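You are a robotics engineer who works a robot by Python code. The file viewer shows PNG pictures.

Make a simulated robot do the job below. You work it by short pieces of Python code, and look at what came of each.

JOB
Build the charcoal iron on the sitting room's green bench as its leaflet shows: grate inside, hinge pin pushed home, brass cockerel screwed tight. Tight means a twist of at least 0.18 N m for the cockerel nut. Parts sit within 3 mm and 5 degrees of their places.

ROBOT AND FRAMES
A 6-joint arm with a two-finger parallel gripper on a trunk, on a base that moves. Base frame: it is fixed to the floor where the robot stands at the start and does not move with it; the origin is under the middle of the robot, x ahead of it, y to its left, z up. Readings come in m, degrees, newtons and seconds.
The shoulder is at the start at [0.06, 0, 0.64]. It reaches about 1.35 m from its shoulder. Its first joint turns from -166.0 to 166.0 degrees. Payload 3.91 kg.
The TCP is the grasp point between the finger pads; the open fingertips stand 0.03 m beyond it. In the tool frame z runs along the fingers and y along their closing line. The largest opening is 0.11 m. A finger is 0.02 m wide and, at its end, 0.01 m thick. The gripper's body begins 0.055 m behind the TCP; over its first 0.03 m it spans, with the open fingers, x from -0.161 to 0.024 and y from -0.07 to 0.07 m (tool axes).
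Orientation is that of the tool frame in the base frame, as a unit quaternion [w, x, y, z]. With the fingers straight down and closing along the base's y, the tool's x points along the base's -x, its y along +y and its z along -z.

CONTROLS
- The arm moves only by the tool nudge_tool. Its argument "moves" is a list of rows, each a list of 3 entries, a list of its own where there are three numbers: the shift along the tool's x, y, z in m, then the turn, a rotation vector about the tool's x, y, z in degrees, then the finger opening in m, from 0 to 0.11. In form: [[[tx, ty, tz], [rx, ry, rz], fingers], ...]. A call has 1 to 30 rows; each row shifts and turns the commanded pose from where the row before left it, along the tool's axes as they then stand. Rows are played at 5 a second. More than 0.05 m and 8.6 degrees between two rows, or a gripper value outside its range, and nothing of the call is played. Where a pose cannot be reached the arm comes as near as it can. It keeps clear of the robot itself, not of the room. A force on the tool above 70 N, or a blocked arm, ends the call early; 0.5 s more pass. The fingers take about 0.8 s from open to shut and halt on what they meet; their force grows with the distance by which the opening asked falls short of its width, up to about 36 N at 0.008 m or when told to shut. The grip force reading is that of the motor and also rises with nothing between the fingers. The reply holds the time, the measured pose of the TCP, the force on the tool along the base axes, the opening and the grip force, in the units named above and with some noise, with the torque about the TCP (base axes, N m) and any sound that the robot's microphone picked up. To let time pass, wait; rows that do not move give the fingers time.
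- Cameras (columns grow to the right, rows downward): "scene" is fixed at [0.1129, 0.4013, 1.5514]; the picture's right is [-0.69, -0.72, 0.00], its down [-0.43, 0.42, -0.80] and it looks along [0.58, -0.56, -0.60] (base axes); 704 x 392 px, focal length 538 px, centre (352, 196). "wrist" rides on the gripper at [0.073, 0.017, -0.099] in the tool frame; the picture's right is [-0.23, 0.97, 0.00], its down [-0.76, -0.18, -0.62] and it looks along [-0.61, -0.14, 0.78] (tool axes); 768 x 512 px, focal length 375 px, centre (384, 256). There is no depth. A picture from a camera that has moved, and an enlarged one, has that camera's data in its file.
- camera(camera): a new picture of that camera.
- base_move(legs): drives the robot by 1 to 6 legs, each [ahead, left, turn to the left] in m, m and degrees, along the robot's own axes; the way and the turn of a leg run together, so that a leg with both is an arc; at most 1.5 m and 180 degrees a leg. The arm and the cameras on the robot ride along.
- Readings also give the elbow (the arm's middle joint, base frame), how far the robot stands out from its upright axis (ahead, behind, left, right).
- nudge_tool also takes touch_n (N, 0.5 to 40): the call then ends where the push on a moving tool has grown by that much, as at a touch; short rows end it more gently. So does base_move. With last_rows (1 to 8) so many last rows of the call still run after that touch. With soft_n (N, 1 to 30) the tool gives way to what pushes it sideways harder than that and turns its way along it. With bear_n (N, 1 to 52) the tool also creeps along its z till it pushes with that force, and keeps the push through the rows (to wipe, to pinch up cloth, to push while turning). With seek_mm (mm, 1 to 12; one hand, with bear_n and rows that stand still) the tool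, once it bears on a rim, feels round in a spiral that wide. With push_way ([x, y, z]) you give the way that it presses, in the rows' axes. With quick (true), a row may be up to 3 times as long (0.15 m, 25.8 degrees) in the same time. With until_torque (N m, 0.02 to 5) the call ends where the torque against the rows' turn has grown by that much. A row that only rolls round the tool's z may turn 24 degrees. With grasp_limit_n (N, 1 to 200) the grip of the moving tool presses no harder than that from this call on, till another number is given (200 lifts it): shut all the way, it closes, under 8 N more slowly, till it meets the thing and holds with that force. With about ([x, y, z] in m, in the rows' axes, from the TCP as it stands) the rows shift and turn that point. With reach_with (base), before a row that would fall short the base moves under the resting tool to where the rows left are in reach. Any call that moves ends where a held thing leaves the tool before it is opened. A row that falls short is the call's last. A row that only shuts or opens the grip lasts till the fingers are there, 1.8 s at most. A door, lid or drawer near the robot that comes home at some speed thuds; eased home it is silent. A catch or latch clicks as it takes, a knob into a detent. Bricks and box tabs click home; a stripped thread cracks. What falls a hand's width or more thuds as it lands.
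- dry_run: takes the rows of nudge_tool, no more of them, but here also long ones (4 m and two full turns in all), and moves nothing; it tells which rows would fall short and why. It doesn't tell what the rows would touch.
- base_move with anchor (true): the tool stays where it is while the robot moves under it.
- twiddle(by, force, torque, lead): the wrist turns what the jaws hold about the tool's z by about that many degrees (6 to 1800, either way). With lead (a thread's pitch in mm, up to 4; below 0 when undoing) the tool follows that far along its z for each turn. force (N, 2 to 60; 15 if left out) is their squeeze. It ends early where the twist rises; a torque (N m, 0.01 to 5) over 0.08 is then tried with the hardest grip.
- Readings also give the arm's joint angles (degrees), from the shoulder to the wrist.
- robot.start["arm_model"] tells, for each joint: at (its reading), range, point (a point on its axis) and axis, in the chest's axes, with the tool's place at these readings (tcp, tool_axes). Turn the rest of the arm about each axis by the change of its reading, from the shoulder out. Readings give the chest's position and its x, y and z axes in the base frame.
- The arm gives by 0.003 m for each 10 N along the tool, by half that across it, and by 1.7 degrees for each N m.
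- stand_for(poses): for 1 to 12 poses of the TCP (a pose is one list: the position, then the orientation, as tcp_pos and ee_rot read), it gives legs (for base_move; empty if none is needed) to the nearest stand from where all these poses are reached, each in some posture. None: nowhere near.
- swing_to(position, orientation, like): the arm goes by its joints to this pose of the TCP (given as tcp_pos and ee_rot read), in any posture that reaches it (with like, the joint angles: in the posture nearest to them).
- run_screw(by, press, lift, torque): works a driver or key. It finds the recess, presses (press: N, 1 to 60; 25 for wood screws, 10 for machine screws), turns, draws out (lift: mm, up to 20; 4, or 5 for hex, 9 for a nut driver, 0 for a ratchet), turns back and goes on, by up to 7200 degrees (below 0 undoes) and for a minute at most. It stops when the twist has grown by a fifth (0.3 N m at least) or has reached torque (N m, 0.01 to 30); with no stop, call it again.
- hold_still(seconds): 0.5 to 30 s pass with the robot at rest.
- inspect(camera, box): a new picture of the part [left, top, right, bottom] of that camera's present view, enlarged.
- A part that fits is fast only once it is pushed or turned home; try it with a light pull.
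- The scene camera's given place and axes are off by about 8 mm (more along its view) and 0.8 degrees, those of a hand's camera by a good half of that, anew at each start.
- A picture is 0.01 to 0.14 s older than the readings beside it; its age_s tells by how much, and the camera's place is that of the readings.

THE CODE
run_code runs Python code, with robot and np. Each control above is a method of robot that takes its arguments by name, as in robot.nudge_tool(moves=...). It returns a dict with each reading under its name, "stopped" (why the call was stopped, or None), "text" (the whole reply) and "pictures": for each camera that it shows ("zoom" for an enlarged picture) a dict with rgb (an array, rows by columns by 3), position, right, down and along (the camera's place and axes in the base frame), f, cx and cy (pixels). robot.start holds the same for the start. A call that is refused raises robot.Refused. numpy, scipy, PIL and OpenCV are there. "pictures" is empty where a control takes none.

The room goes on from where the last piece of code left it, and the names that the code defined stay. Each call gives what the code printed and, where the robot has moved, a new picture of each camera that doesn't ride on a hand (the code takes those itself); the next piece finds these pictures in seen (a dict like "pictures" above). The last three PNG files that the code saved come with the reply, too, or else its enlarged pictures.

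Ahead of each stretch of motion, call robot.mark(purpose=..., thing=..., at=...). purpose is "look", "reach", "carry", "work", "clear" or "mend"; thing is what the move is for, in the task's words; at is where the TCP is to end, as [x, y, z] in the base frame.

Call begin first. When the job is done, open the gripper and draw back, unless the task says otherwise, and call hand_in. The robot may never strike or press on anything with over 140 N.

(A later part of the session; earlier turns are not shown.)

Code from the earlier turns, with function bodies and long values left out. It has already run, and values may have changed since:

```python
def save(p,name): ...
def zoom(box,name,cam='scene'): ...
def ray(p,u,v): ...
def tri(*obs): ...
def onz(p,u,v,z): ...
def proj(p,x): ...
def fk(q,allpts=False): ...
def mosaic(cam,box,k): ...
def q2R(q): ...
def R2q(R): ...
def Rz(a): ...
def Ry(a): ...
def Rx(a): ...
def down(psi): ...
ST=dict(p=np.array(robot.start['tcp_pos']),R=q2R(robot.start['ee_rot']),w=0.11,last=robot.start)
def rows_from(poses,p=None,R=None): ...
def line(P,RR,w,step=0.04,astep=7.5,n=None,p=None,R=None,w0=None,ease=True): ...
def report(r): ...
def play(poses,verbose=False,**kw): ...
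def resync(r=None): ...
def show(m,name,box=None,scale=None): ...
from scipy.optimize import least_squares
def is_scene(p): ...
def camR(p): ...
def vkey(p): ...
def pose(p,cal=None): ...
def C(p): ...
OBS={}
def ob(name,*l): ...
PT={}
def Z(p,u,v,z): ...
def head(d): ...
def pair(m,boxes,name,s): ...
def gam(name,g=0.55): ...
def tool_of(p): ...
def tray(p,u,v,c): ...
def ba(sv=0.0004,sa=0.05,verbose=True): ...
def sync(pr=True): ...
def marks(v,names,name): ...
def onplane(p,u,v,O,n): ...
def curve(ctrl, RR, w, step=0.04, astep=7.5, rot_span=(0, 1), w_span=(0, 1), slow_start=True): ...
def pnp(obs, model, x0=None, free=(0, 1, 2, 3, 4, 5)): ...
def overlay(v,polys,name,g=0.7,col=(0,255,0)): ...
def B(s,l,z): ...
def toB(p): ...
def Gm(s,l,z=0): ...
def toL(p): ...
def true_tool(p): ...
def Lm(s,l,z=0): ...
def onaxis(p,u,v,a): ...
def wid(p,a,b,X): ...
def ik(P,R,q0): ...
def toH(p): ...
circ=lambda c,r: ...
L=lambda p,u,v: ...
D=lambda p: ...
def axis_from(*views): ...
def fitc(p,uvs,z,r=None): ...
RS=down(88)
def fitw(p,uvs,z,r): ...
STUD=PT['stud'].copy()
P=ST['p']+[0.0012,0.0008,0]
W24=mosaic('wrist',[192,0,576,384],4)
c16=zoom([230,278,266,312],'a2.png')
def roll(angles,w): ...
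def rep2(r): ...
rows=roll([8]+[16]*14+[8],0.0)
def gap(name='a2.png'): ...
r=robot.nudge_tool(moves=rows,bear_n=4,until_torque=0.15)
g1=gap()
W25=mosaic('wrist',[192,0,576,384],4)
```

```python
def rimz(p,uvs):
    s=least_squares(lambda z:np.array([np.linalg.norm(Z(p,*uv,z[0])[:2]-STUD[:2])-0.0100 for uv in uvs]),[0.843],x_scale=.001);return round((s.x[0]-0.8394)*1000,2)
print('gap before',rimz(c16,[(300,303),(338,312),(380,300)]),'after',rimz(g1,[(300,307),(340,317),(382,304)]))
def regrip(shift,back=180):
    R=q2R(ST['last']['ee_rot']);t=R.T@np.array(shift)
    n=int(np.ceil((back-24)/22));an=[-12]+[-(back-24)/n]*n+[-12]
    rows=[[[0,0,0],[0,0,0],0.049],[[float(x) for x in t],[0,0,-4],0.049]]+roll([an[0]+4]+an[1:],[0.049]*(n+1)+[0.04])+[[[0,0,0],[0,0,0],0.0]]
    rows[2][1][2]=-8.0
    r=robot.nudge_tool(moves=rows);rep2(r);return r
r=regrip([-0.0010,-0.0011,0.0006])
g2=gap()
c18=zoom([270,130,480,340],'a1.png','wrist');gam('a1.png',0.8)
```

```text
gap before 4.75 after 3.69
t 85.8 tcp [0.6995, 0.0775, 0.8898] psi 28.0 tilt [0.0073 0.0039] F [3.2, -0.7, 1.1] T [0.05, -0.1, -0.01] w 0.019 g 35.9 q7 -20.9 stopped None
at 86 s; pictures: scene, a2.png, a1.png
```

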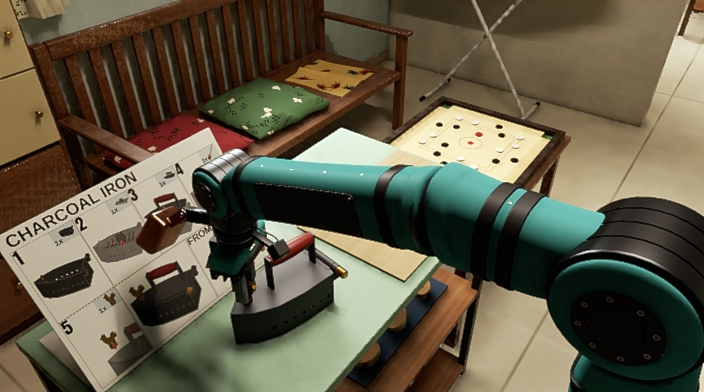

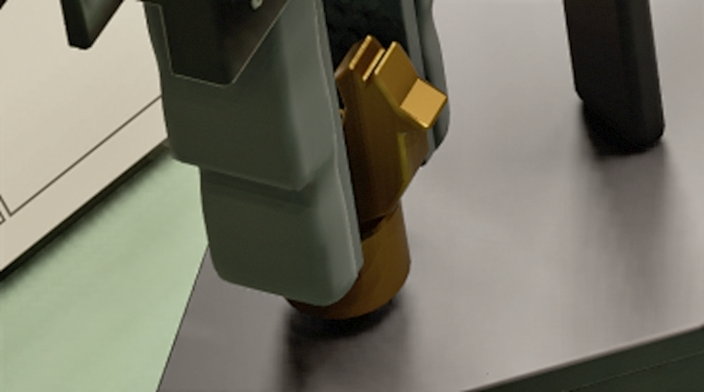

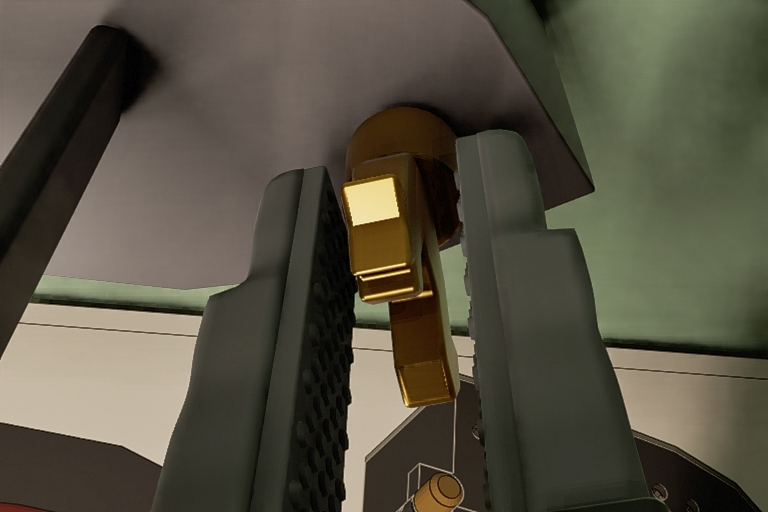

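```python
Pn,Rn=tool_of(c18);print(Pn,Rn[:,2])
bot=[(352,135),(375,113),(405,105),(435,114),(455,133)]
for z in (0.0455,0.0465,0.0475): print(z,fitc(c18,bot,z,0.01))
ob('K_v3f',(c18,464,-4)); OBS['K_v3f'].pop()
tipw=Z(c18,594,191,0.8394);print('lid tip seen',tipw, 'expected',PT['K_hole']+Rz(89.2)@[0.0366,0,0])
print('gap',rimz(g2,[(340,320),(382,306)]))
```

```text
[0.7026 0.0775 0.8893] [ 0.0069  0.004  -1.    ]
0.0455 (array([-0.8455, -0.1211, 10.    ]), np.float64(0.11792430476874165))
0.0465 (array([-1.3068, -0.2224, 10.    ]), np.float64(0.10069906526766897))
0.0475 (array([-1.768 , -0.3236, 10.    ]), np.float64(0.08341275573712538))
lid tip seen [0.7037 0.1142 0.8394] expected [0.703  0.1148 0.8394]
gap 3.04
at 86 s; pictures: none, as the robot has not moved
```

```python
robot.mark(purpose='mend',thing='brass cockerel',at=[0.7028,0.0786,0.8925])
t=[float(x) for x in Rn.T@np.array([0.0007,0.0004,0.0032])]
r=robot.nudge_tool(moves=[[[0,0,0],[0,0,0],0.024],[t,[0,0,0],0.024],[[0,0,0],[0,0,0],0.022],[[0,0,0],[0,0,0],0.0],[[0,0,0],[0,0,0],0.0]]);rep2(r)
g2=gap()
c18=zoom([270,130,480,340],'a1.png','wrist');gam('a1.png',0.8);print(tool_of(c18)[0])
```

```text
t 87.7 tcp [0.7023, 0.077, 0.8928] psi 27.9 tilt [0.0039 0.001 ] F [0.4, -1.8, -0.3] T [-0.01, -0.04, -0.07] w 0.0073 g 36.2 q7 -20.9 stopped None
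['mean force: [0.23, -0.52, 0.79]']
[0.7017 0.0789 0.8918]
at 88 s; pictures: scene, a2.png, a1.png
```

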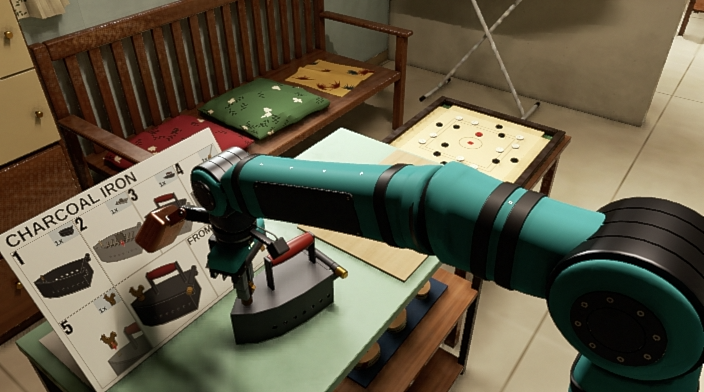

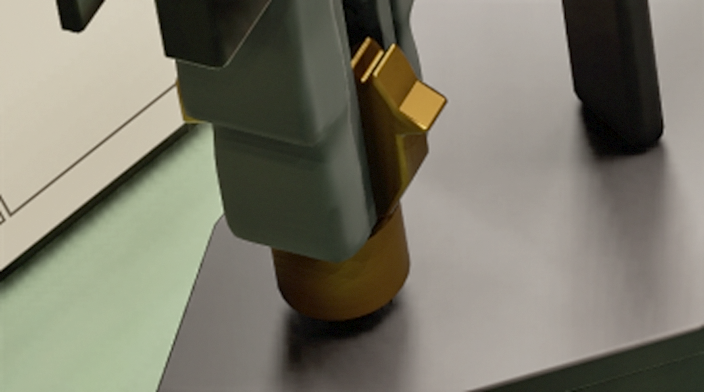

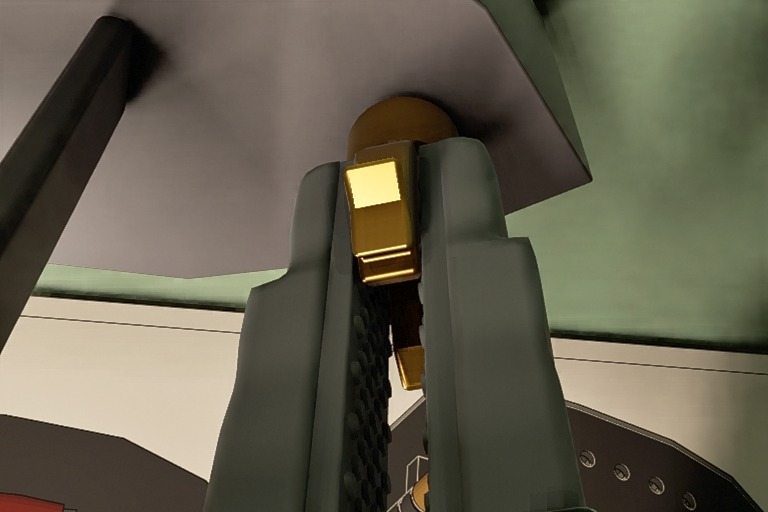

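```python
c19=zoom([345,150,415,200],'a1.png','wrist');gam('a1.png',0.55)
g2z=zoom([238,296,258,310],'a2.png');gam('a2.png',0.55)
bot=[(353,127),(375,104),(405,96),(435,105),(456,127)]
for z in (0.0485,0.0495,0.0505): print(z,fitc(c18,bot,z,0.01))
print('gap',rimz(g2,[(300,312),(340,321),(382,307)]))
```

```text
0.0485 (array([-0.6817, -0.0117, 10.    ]), np.float64(0.12236822775769235))
0.0495 (array([-1.1318, -0.1083, 10.    ]), np.float64(0.10477207384772431))
0.0505 (array([-1.582, -0.205, 10.   ]), np.float64(0.0871626381154355))
gap 2.86
at 88 s; pictures: a1.png, a2.png
```

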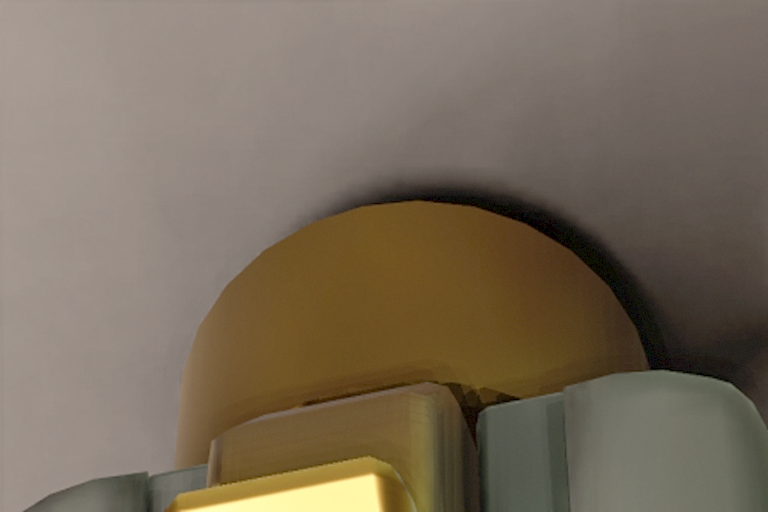

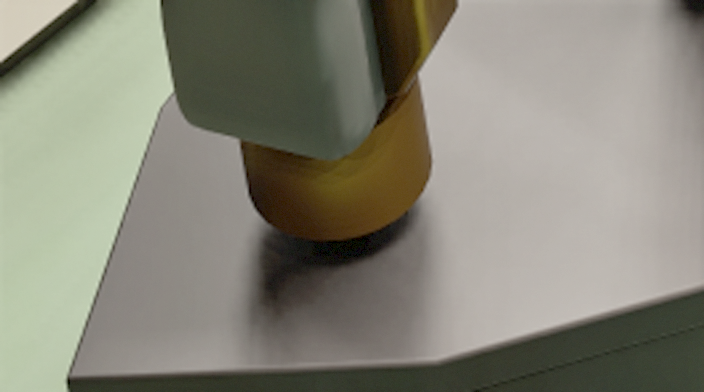

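```python
robot.mark(purpose='work',thing='brass cockerel',at=[0.7028,0.0786,0.889])
def stroke(rate=18,total=180,tq=0.15):
    n=int(np.ceil(total/rate))-1;an=[total/(n+1)/2]+[total/(n+1)]*n+[total/(n+1)/2]
    r=robot.nudge_tool(moves=roll(an,0.0),bear_n=3,until_torque=tq);rep2(r);return r
r=stroke()
g3=gap()
c20=zoom([270,130,480,340],'a1.png','wrist');gam('a1.png',0.8);print(tool_of(c20)[0])
```

```text
t 90.7 tcp [0.7017, 0.0798, 0.8923] psi -152.1 tilt [-0.0015 -0.0024] F [3.9, -1.3, 3.0] T [-0.16, 0.2, 0.04] w 0.0073 g 36.2 q7 159.2 stopped None
[0.7026 0.0798 0.8912]
at 91 s; pictures: scene, a2.png, a1.png
```

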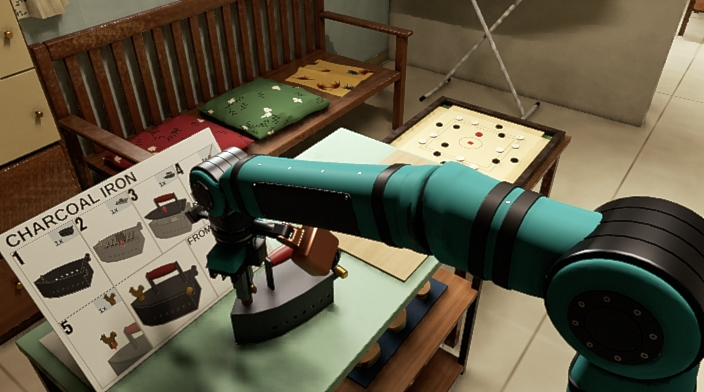

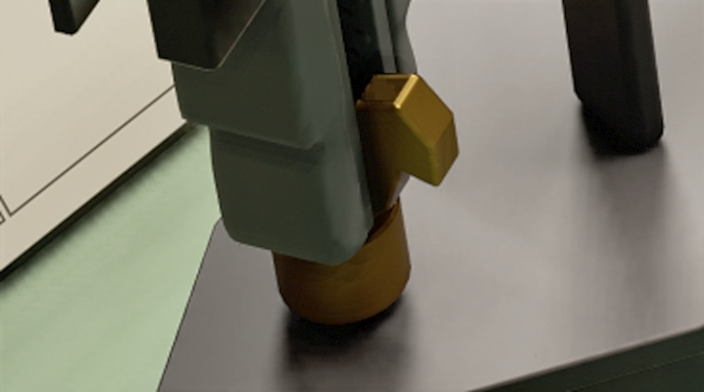

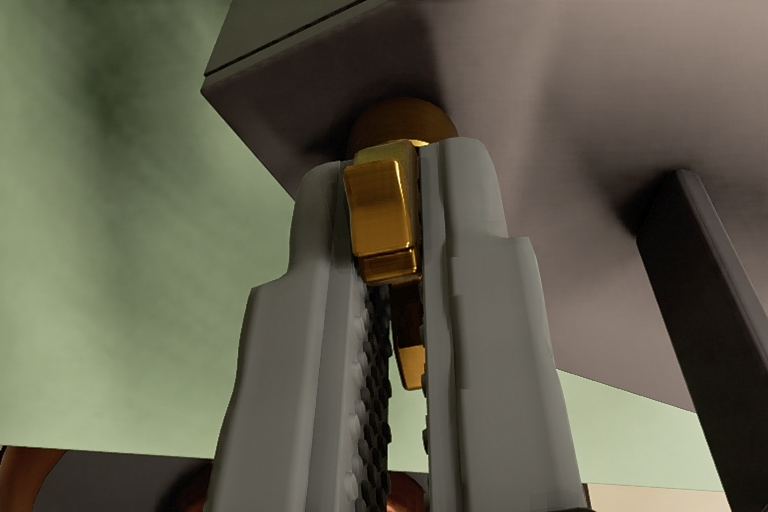

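```python
print('gap',rimz(g3,[(300,316),(340,325),(382,311)]))
r=regrip([0.0003,-0.0001,0.0013])
assert r['width']<0.009
g4a=gap('a1.png')
r=stroke()
g4=gap()
```

```text
gap 2.0
t 94.4 tcp [0.7019, 0.0801, 0.8926] psi 27.7 tilt [0.0015 0.0024] F [1.7, 0.6, -0.4] T [0.0, -0.08, 0.01] w 0.0073 g 36.2 q7 -20.7 stopped None
t 97.4 tcp [0.6999, 0.0792, 0.8918] psi -152.2 tilt [-0.0019 -0.0005] F [0.6, -2.0, 0.7] T [-0.23, 0.32, 0.02] w 0.0073 g 36.1 q7 159.3 stopped None
at 97 s; pictures: scene, a1.png, a2.png
```

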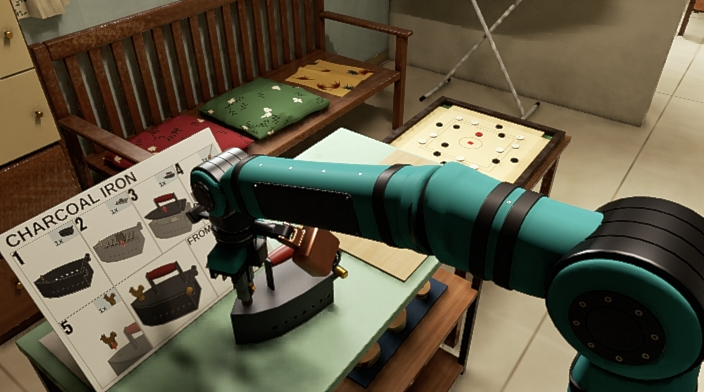

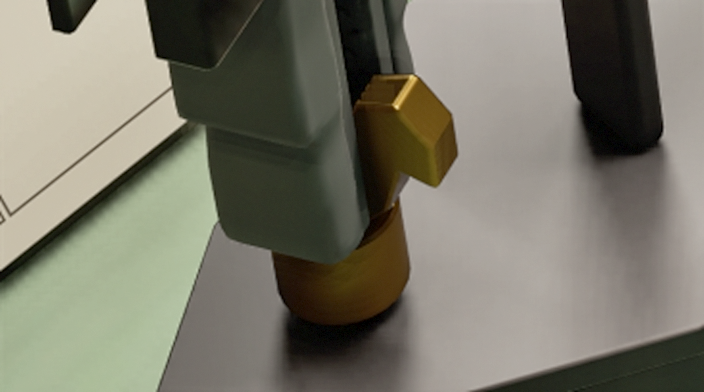

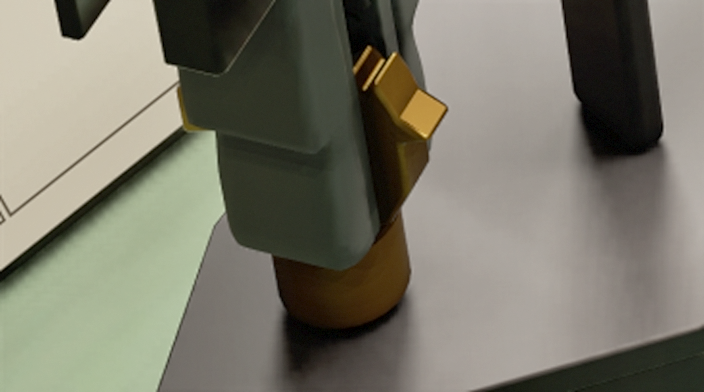

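```python
print('gap',rimz(g4,[(300,320),(340,329),(382,315)]))
r=regrip([0.0,-0.0002,0.0004])
assert r['width']<0.009
r=robot.nudge_tool(moves=roll([8,14,14,14,12,10]+[6]*18,0.0),bear_n=3,until_torque=0.12);rep2(r)
g5=gap()
g5z=zoom([238,296,258,310],'a1.png');gam('a1.png',0.55)
```

```text
gap 1.14
t 101.4 tcp [0.7021, 0.0793, 0.892] psi 28.0 tilt [0.0039 0.001 ] F [1.3, -0.2, 0.8] T [-0.06, 0.01, 0.06] w 0.0073 g 36.1 q7 -21.0 stopped None
t 106.8 tcp [0.7001, 0.0793, 0.8901] psi -152.0 tilt [-0.0034 -0.0029] F [-1.3, -0.8, 0.3] T [-0.12, 0.19, 0.04] w 0.0073 g 36.4 q7 159.1 stopped None
at 107 s; pictures: scene, a2.png, a1.png
```

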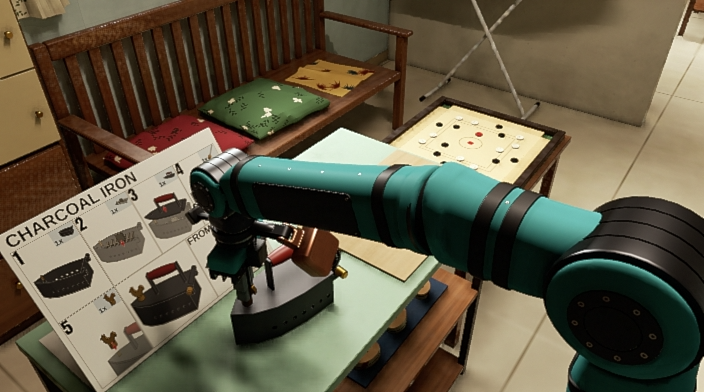

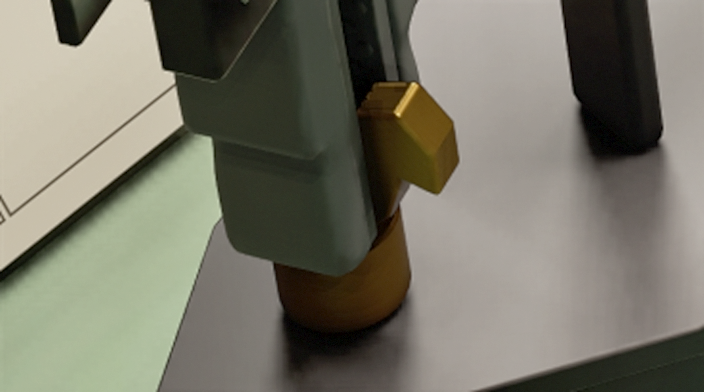

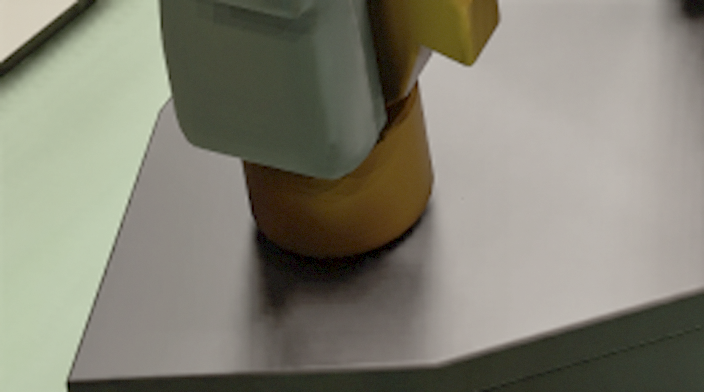

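```python
print('gap',rimz(g5,[(300,324),(340,333),(382,319)]))
r=regrip([-0.0001,-0.0001,0.0002])
assert r['width']<0.009
r=robot.nudge_tool(moves=roll([4]+[5]*29,0.0),bear_n=3,until_torque=0.12);rep2(r)
g6=gap()
```

```text
gap 0.28
t 110.5 tcp [0.7002, 0.078, 0.8898] psi 28.1 tilt [0.0048 0.0053] F [0.0, 1.5, -0.8] T [0.02, -0.08, 0.04] w 0.0073 g 36.0 q7 -21.2 stopped None
t 117.1 tcp [0.7017, 0.0792, 0.8893] psi -120.9 tilt [ 0.0012 -0.0062] F [4.3, 4.9, 2.1] T [-0.23, 0.24, 0.05] w 0.0073 g 36.4 q7 128.2 stopped None
at 117 s; pictures: scene, a2.png
```

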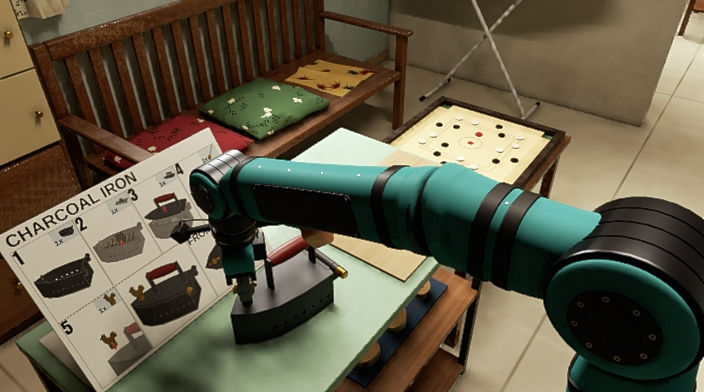

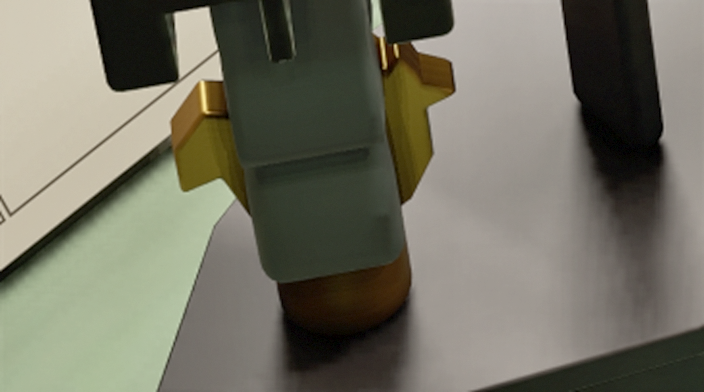

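```python
R=q2R(ST['last']['ee_rot']);t=[float(x) for x in R.T@np.array([0.0006,0.0007,0])]
r=robot.nudge_tool(moves=[[t,[0,0,4],0.0]]+roll([5]*7,0.0),bear_n=3,until_torque=0.10);rep2(r)
g7=gap()
g7z=zoom([238,296,258,310],'a1.png');gam('a1.png',0.55)
```

```text
t 119.3 tcp [0.7021, 0.0788, 0.8891] psi -160.1 tilt [-0.0036 -0.0027] F [-0.9, 0.8, 5.0] T [-0.14, 0.21, 0.02] w 0.0073 g 36.7 q7 167.2 stopped None
at 119 s; pictures: scene, a2.png, a1.png
```

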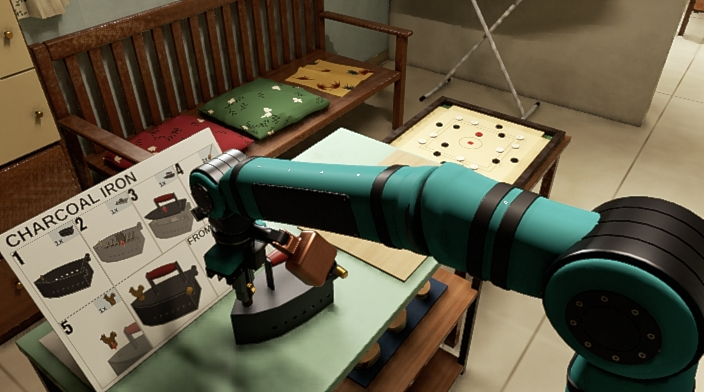

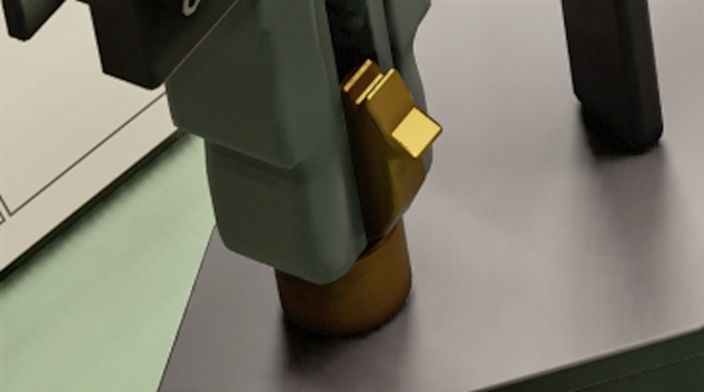

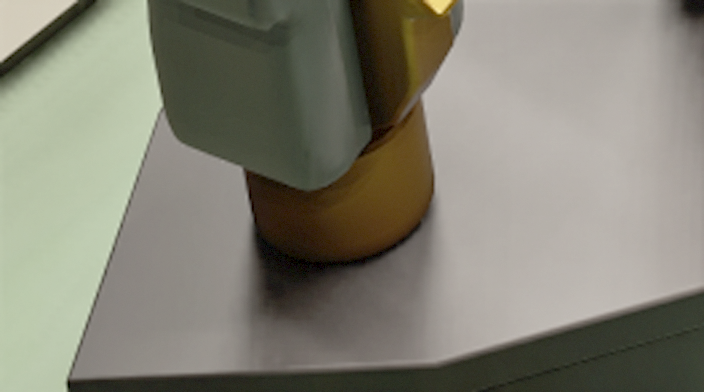

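```python
r=regrip([0.0,0.0,0.0014])
assert r['width']<0.009
r=robot.nudge_tool(moves=roll([4]+[6]*29,0.0),bear_n=3,until_torque=0.12);rep2(r)
g8=gap()
g8z=zoom([238,296,258,310],'a1.png');gam('a1.png',0.55)
```

```text
t 123.2 tcp [0.7022, 0.0788, 0.8897] psi 20.0 tilt [0.0036 0.0027] F [-2.2, 0.8, 1.5] T [-0.09, 0.1, 0.05] w 0.0073 g 35.7 q7 -13.1 stopped None
t 128.2 tcp [0.6989, 0.0788, 0.8895] psi -101.9 tilt [-0.0018 -0.0041] F [1.3, -2.1, 2.9] T [-0.11, 0.06, -0.14] w 0.0073 g 35.8 q7 109.2 stopped stopped in row 23: the torque grew by the amount asked; the commanded pose is now the measured one
at 128 s; pictures: scene, a2.png, a1.png
```

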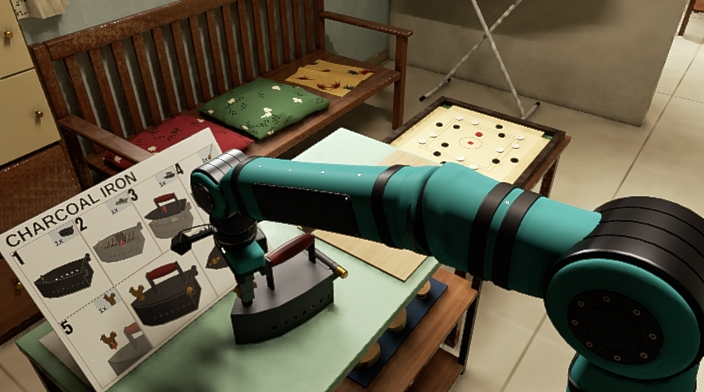

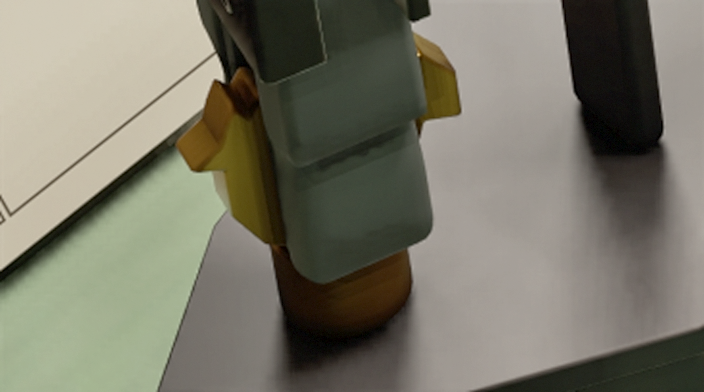

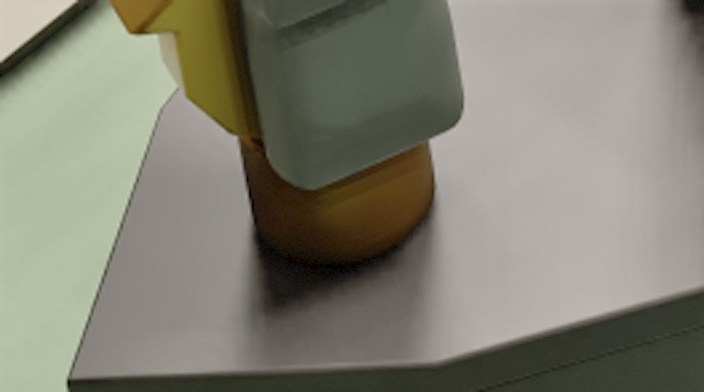

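```python
def step(a_):
    r=robot.nudge_tool(moves=roll([a_/2,a_/2,0,0],0.0));rep2(r);return r
r=step(4)
```

```text
t 129.0 tcp [0.6989, 0.0789, 0.8895] psi -105.1 tilt [-0.0035 -0.0052] F [1.2, -3.9, -0.5] T [-0.03, -0.04, 0.18] w 0.0073 g 36.3 q7 112.2 stopped None
['mean force: [-0.24, -3.3, 1.66]']
at 129 s; pictures: scene
```

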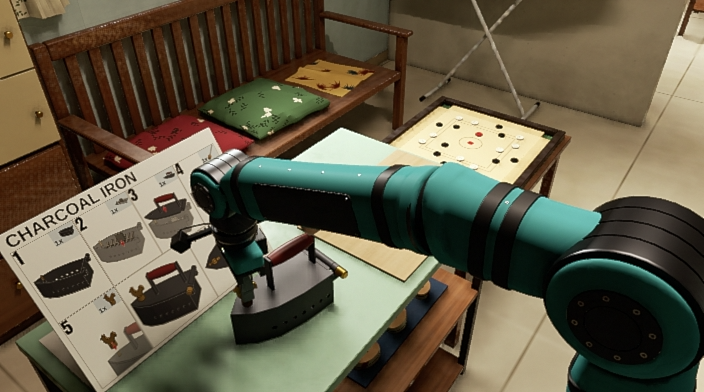

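```python
h0=zoom([230,278,266,312],'a1.png');gam('a1.png',0.7)
r=step(4)
h1=gap()
```

```text
t 130.0 tcp [0.6989, 0.0789, 0.8895] psi -109.0 tilt [-0.0021 -0.004 ] F [1.5, 0.6, 0.9] T [-0.05, -0.01, 0.37] w 0.0073 g 36.2 q7 116.0 stopped None
['mean force: [2.12, -1.59, 1.59]']
at 130 s; pictures: scene, a1.png, a2.png
```

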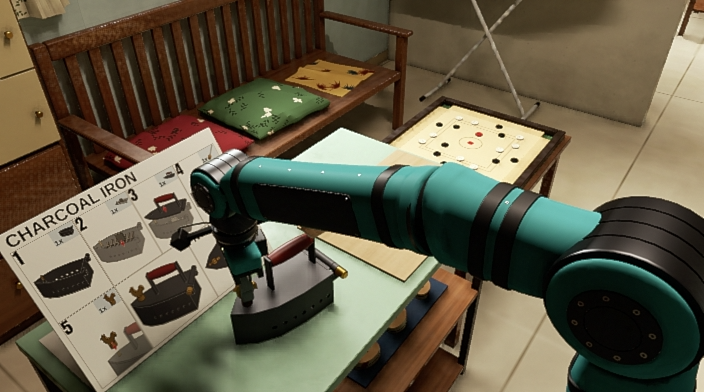

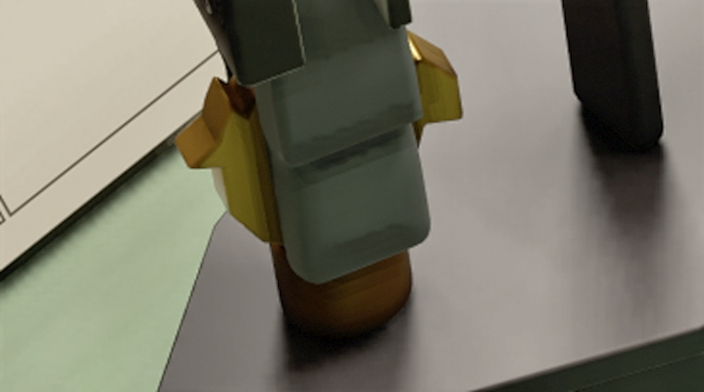

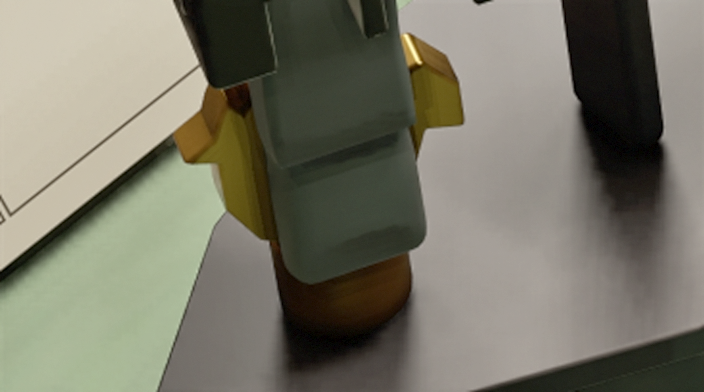

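```python
resync(r);RN=ST['R'];P=ST['p'].copy();ST['w']=0.03
END=P+[-0.07,-0.02,0.14]
robot.mark(purpose='clear',thing='brass cockerel',at=[float(x) for x in END])
ps=[(P,RN,0.03)]+curve([P+[0,0,0.08],P+[-0.01,0,0.12],END],RN,0.08,w_span=(0.35,1),step=0.035)
r=play(ps,verbose=True)
F1=zoom([215,225,360,350],'a1.png');gam('a1.png',0.75)
F2=zoom([322,260,348,284],'a2.png');gam('a2.png',0.55)
F3=zoom([226,275,270,318],'a3.png');gam('a3.png',0.65)
```

```text
t 132.2 tcp [0.6293 0.0584 1.0307] err mm [ 0.4 -0.5  1.2] rot err [-0.19 -0.13 -0.57] F [0.4, 1.0, -0.2] T [-0.01, 0.03, 0.03] w 0.0797 g 0.0 q [-6.1, -2.6, 0.0, 97.0, -0.4, 85.5, 115.6] stopped None
clock: 132.2
tcp_pos: [0.6293, 0.0584, 1.0307]
ee_rot: [0.003, 0.817, 0.577, -0.002]
force: [0.4, 1.0, -0.2]
wrist_torque: [-0.01, 0.03, 0.03]
width: 0.0797
grasp_force: 0.0
joint angles: [-6.1, -2.6, 0.0, 97.0, -0.4, 85.5, 115.6]
elbow: [0.0796, 0.0015, 1.2341]
joints allow a turn about the tool's z of: [50.0, -280.0]
robot x, y, heading: [-0.0026, -0.0013, 0.4]
stands out: [0.693, 0.305, 0.305, 0.305]
chest position: [0.061, -0.0001, 0.6396]
chest axes: [[1.0, 0.0, -0.0027], [0.0, 1.0, -0.0002], [0.0027, 0.0002, 1.0]]
at 132 s; pictures: scene, a1.png, a2.png, a3.png
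```

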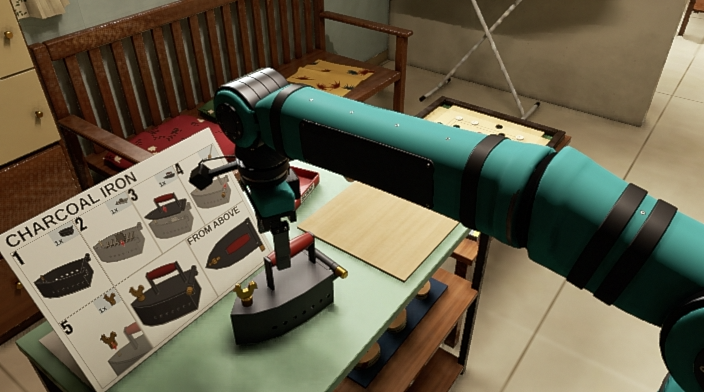

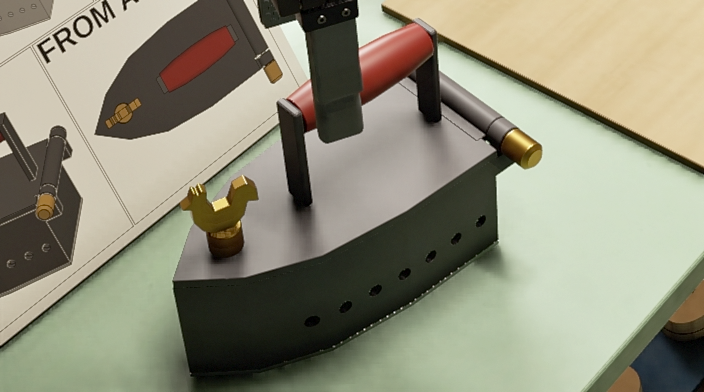

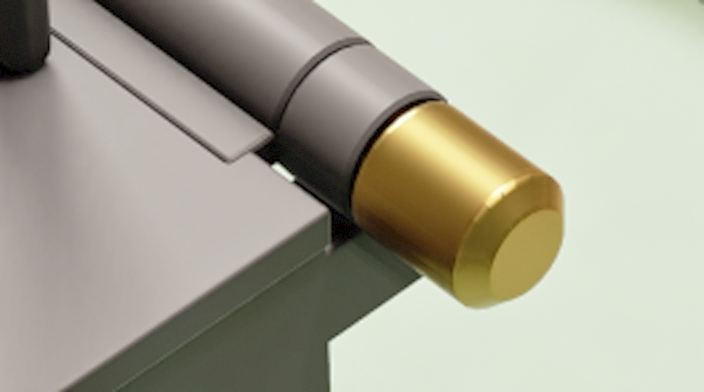

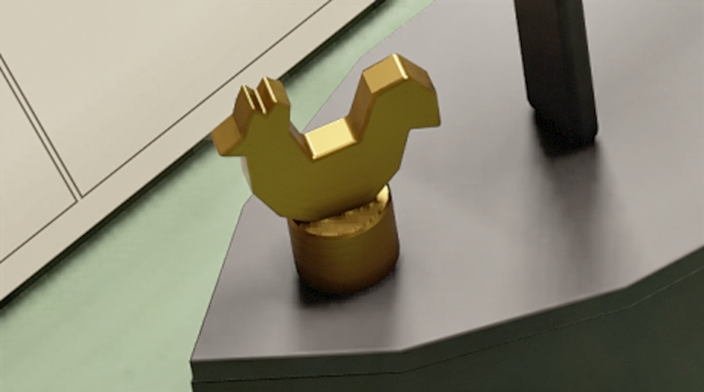

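Request:
hand_in()

```text
Handed in.
```

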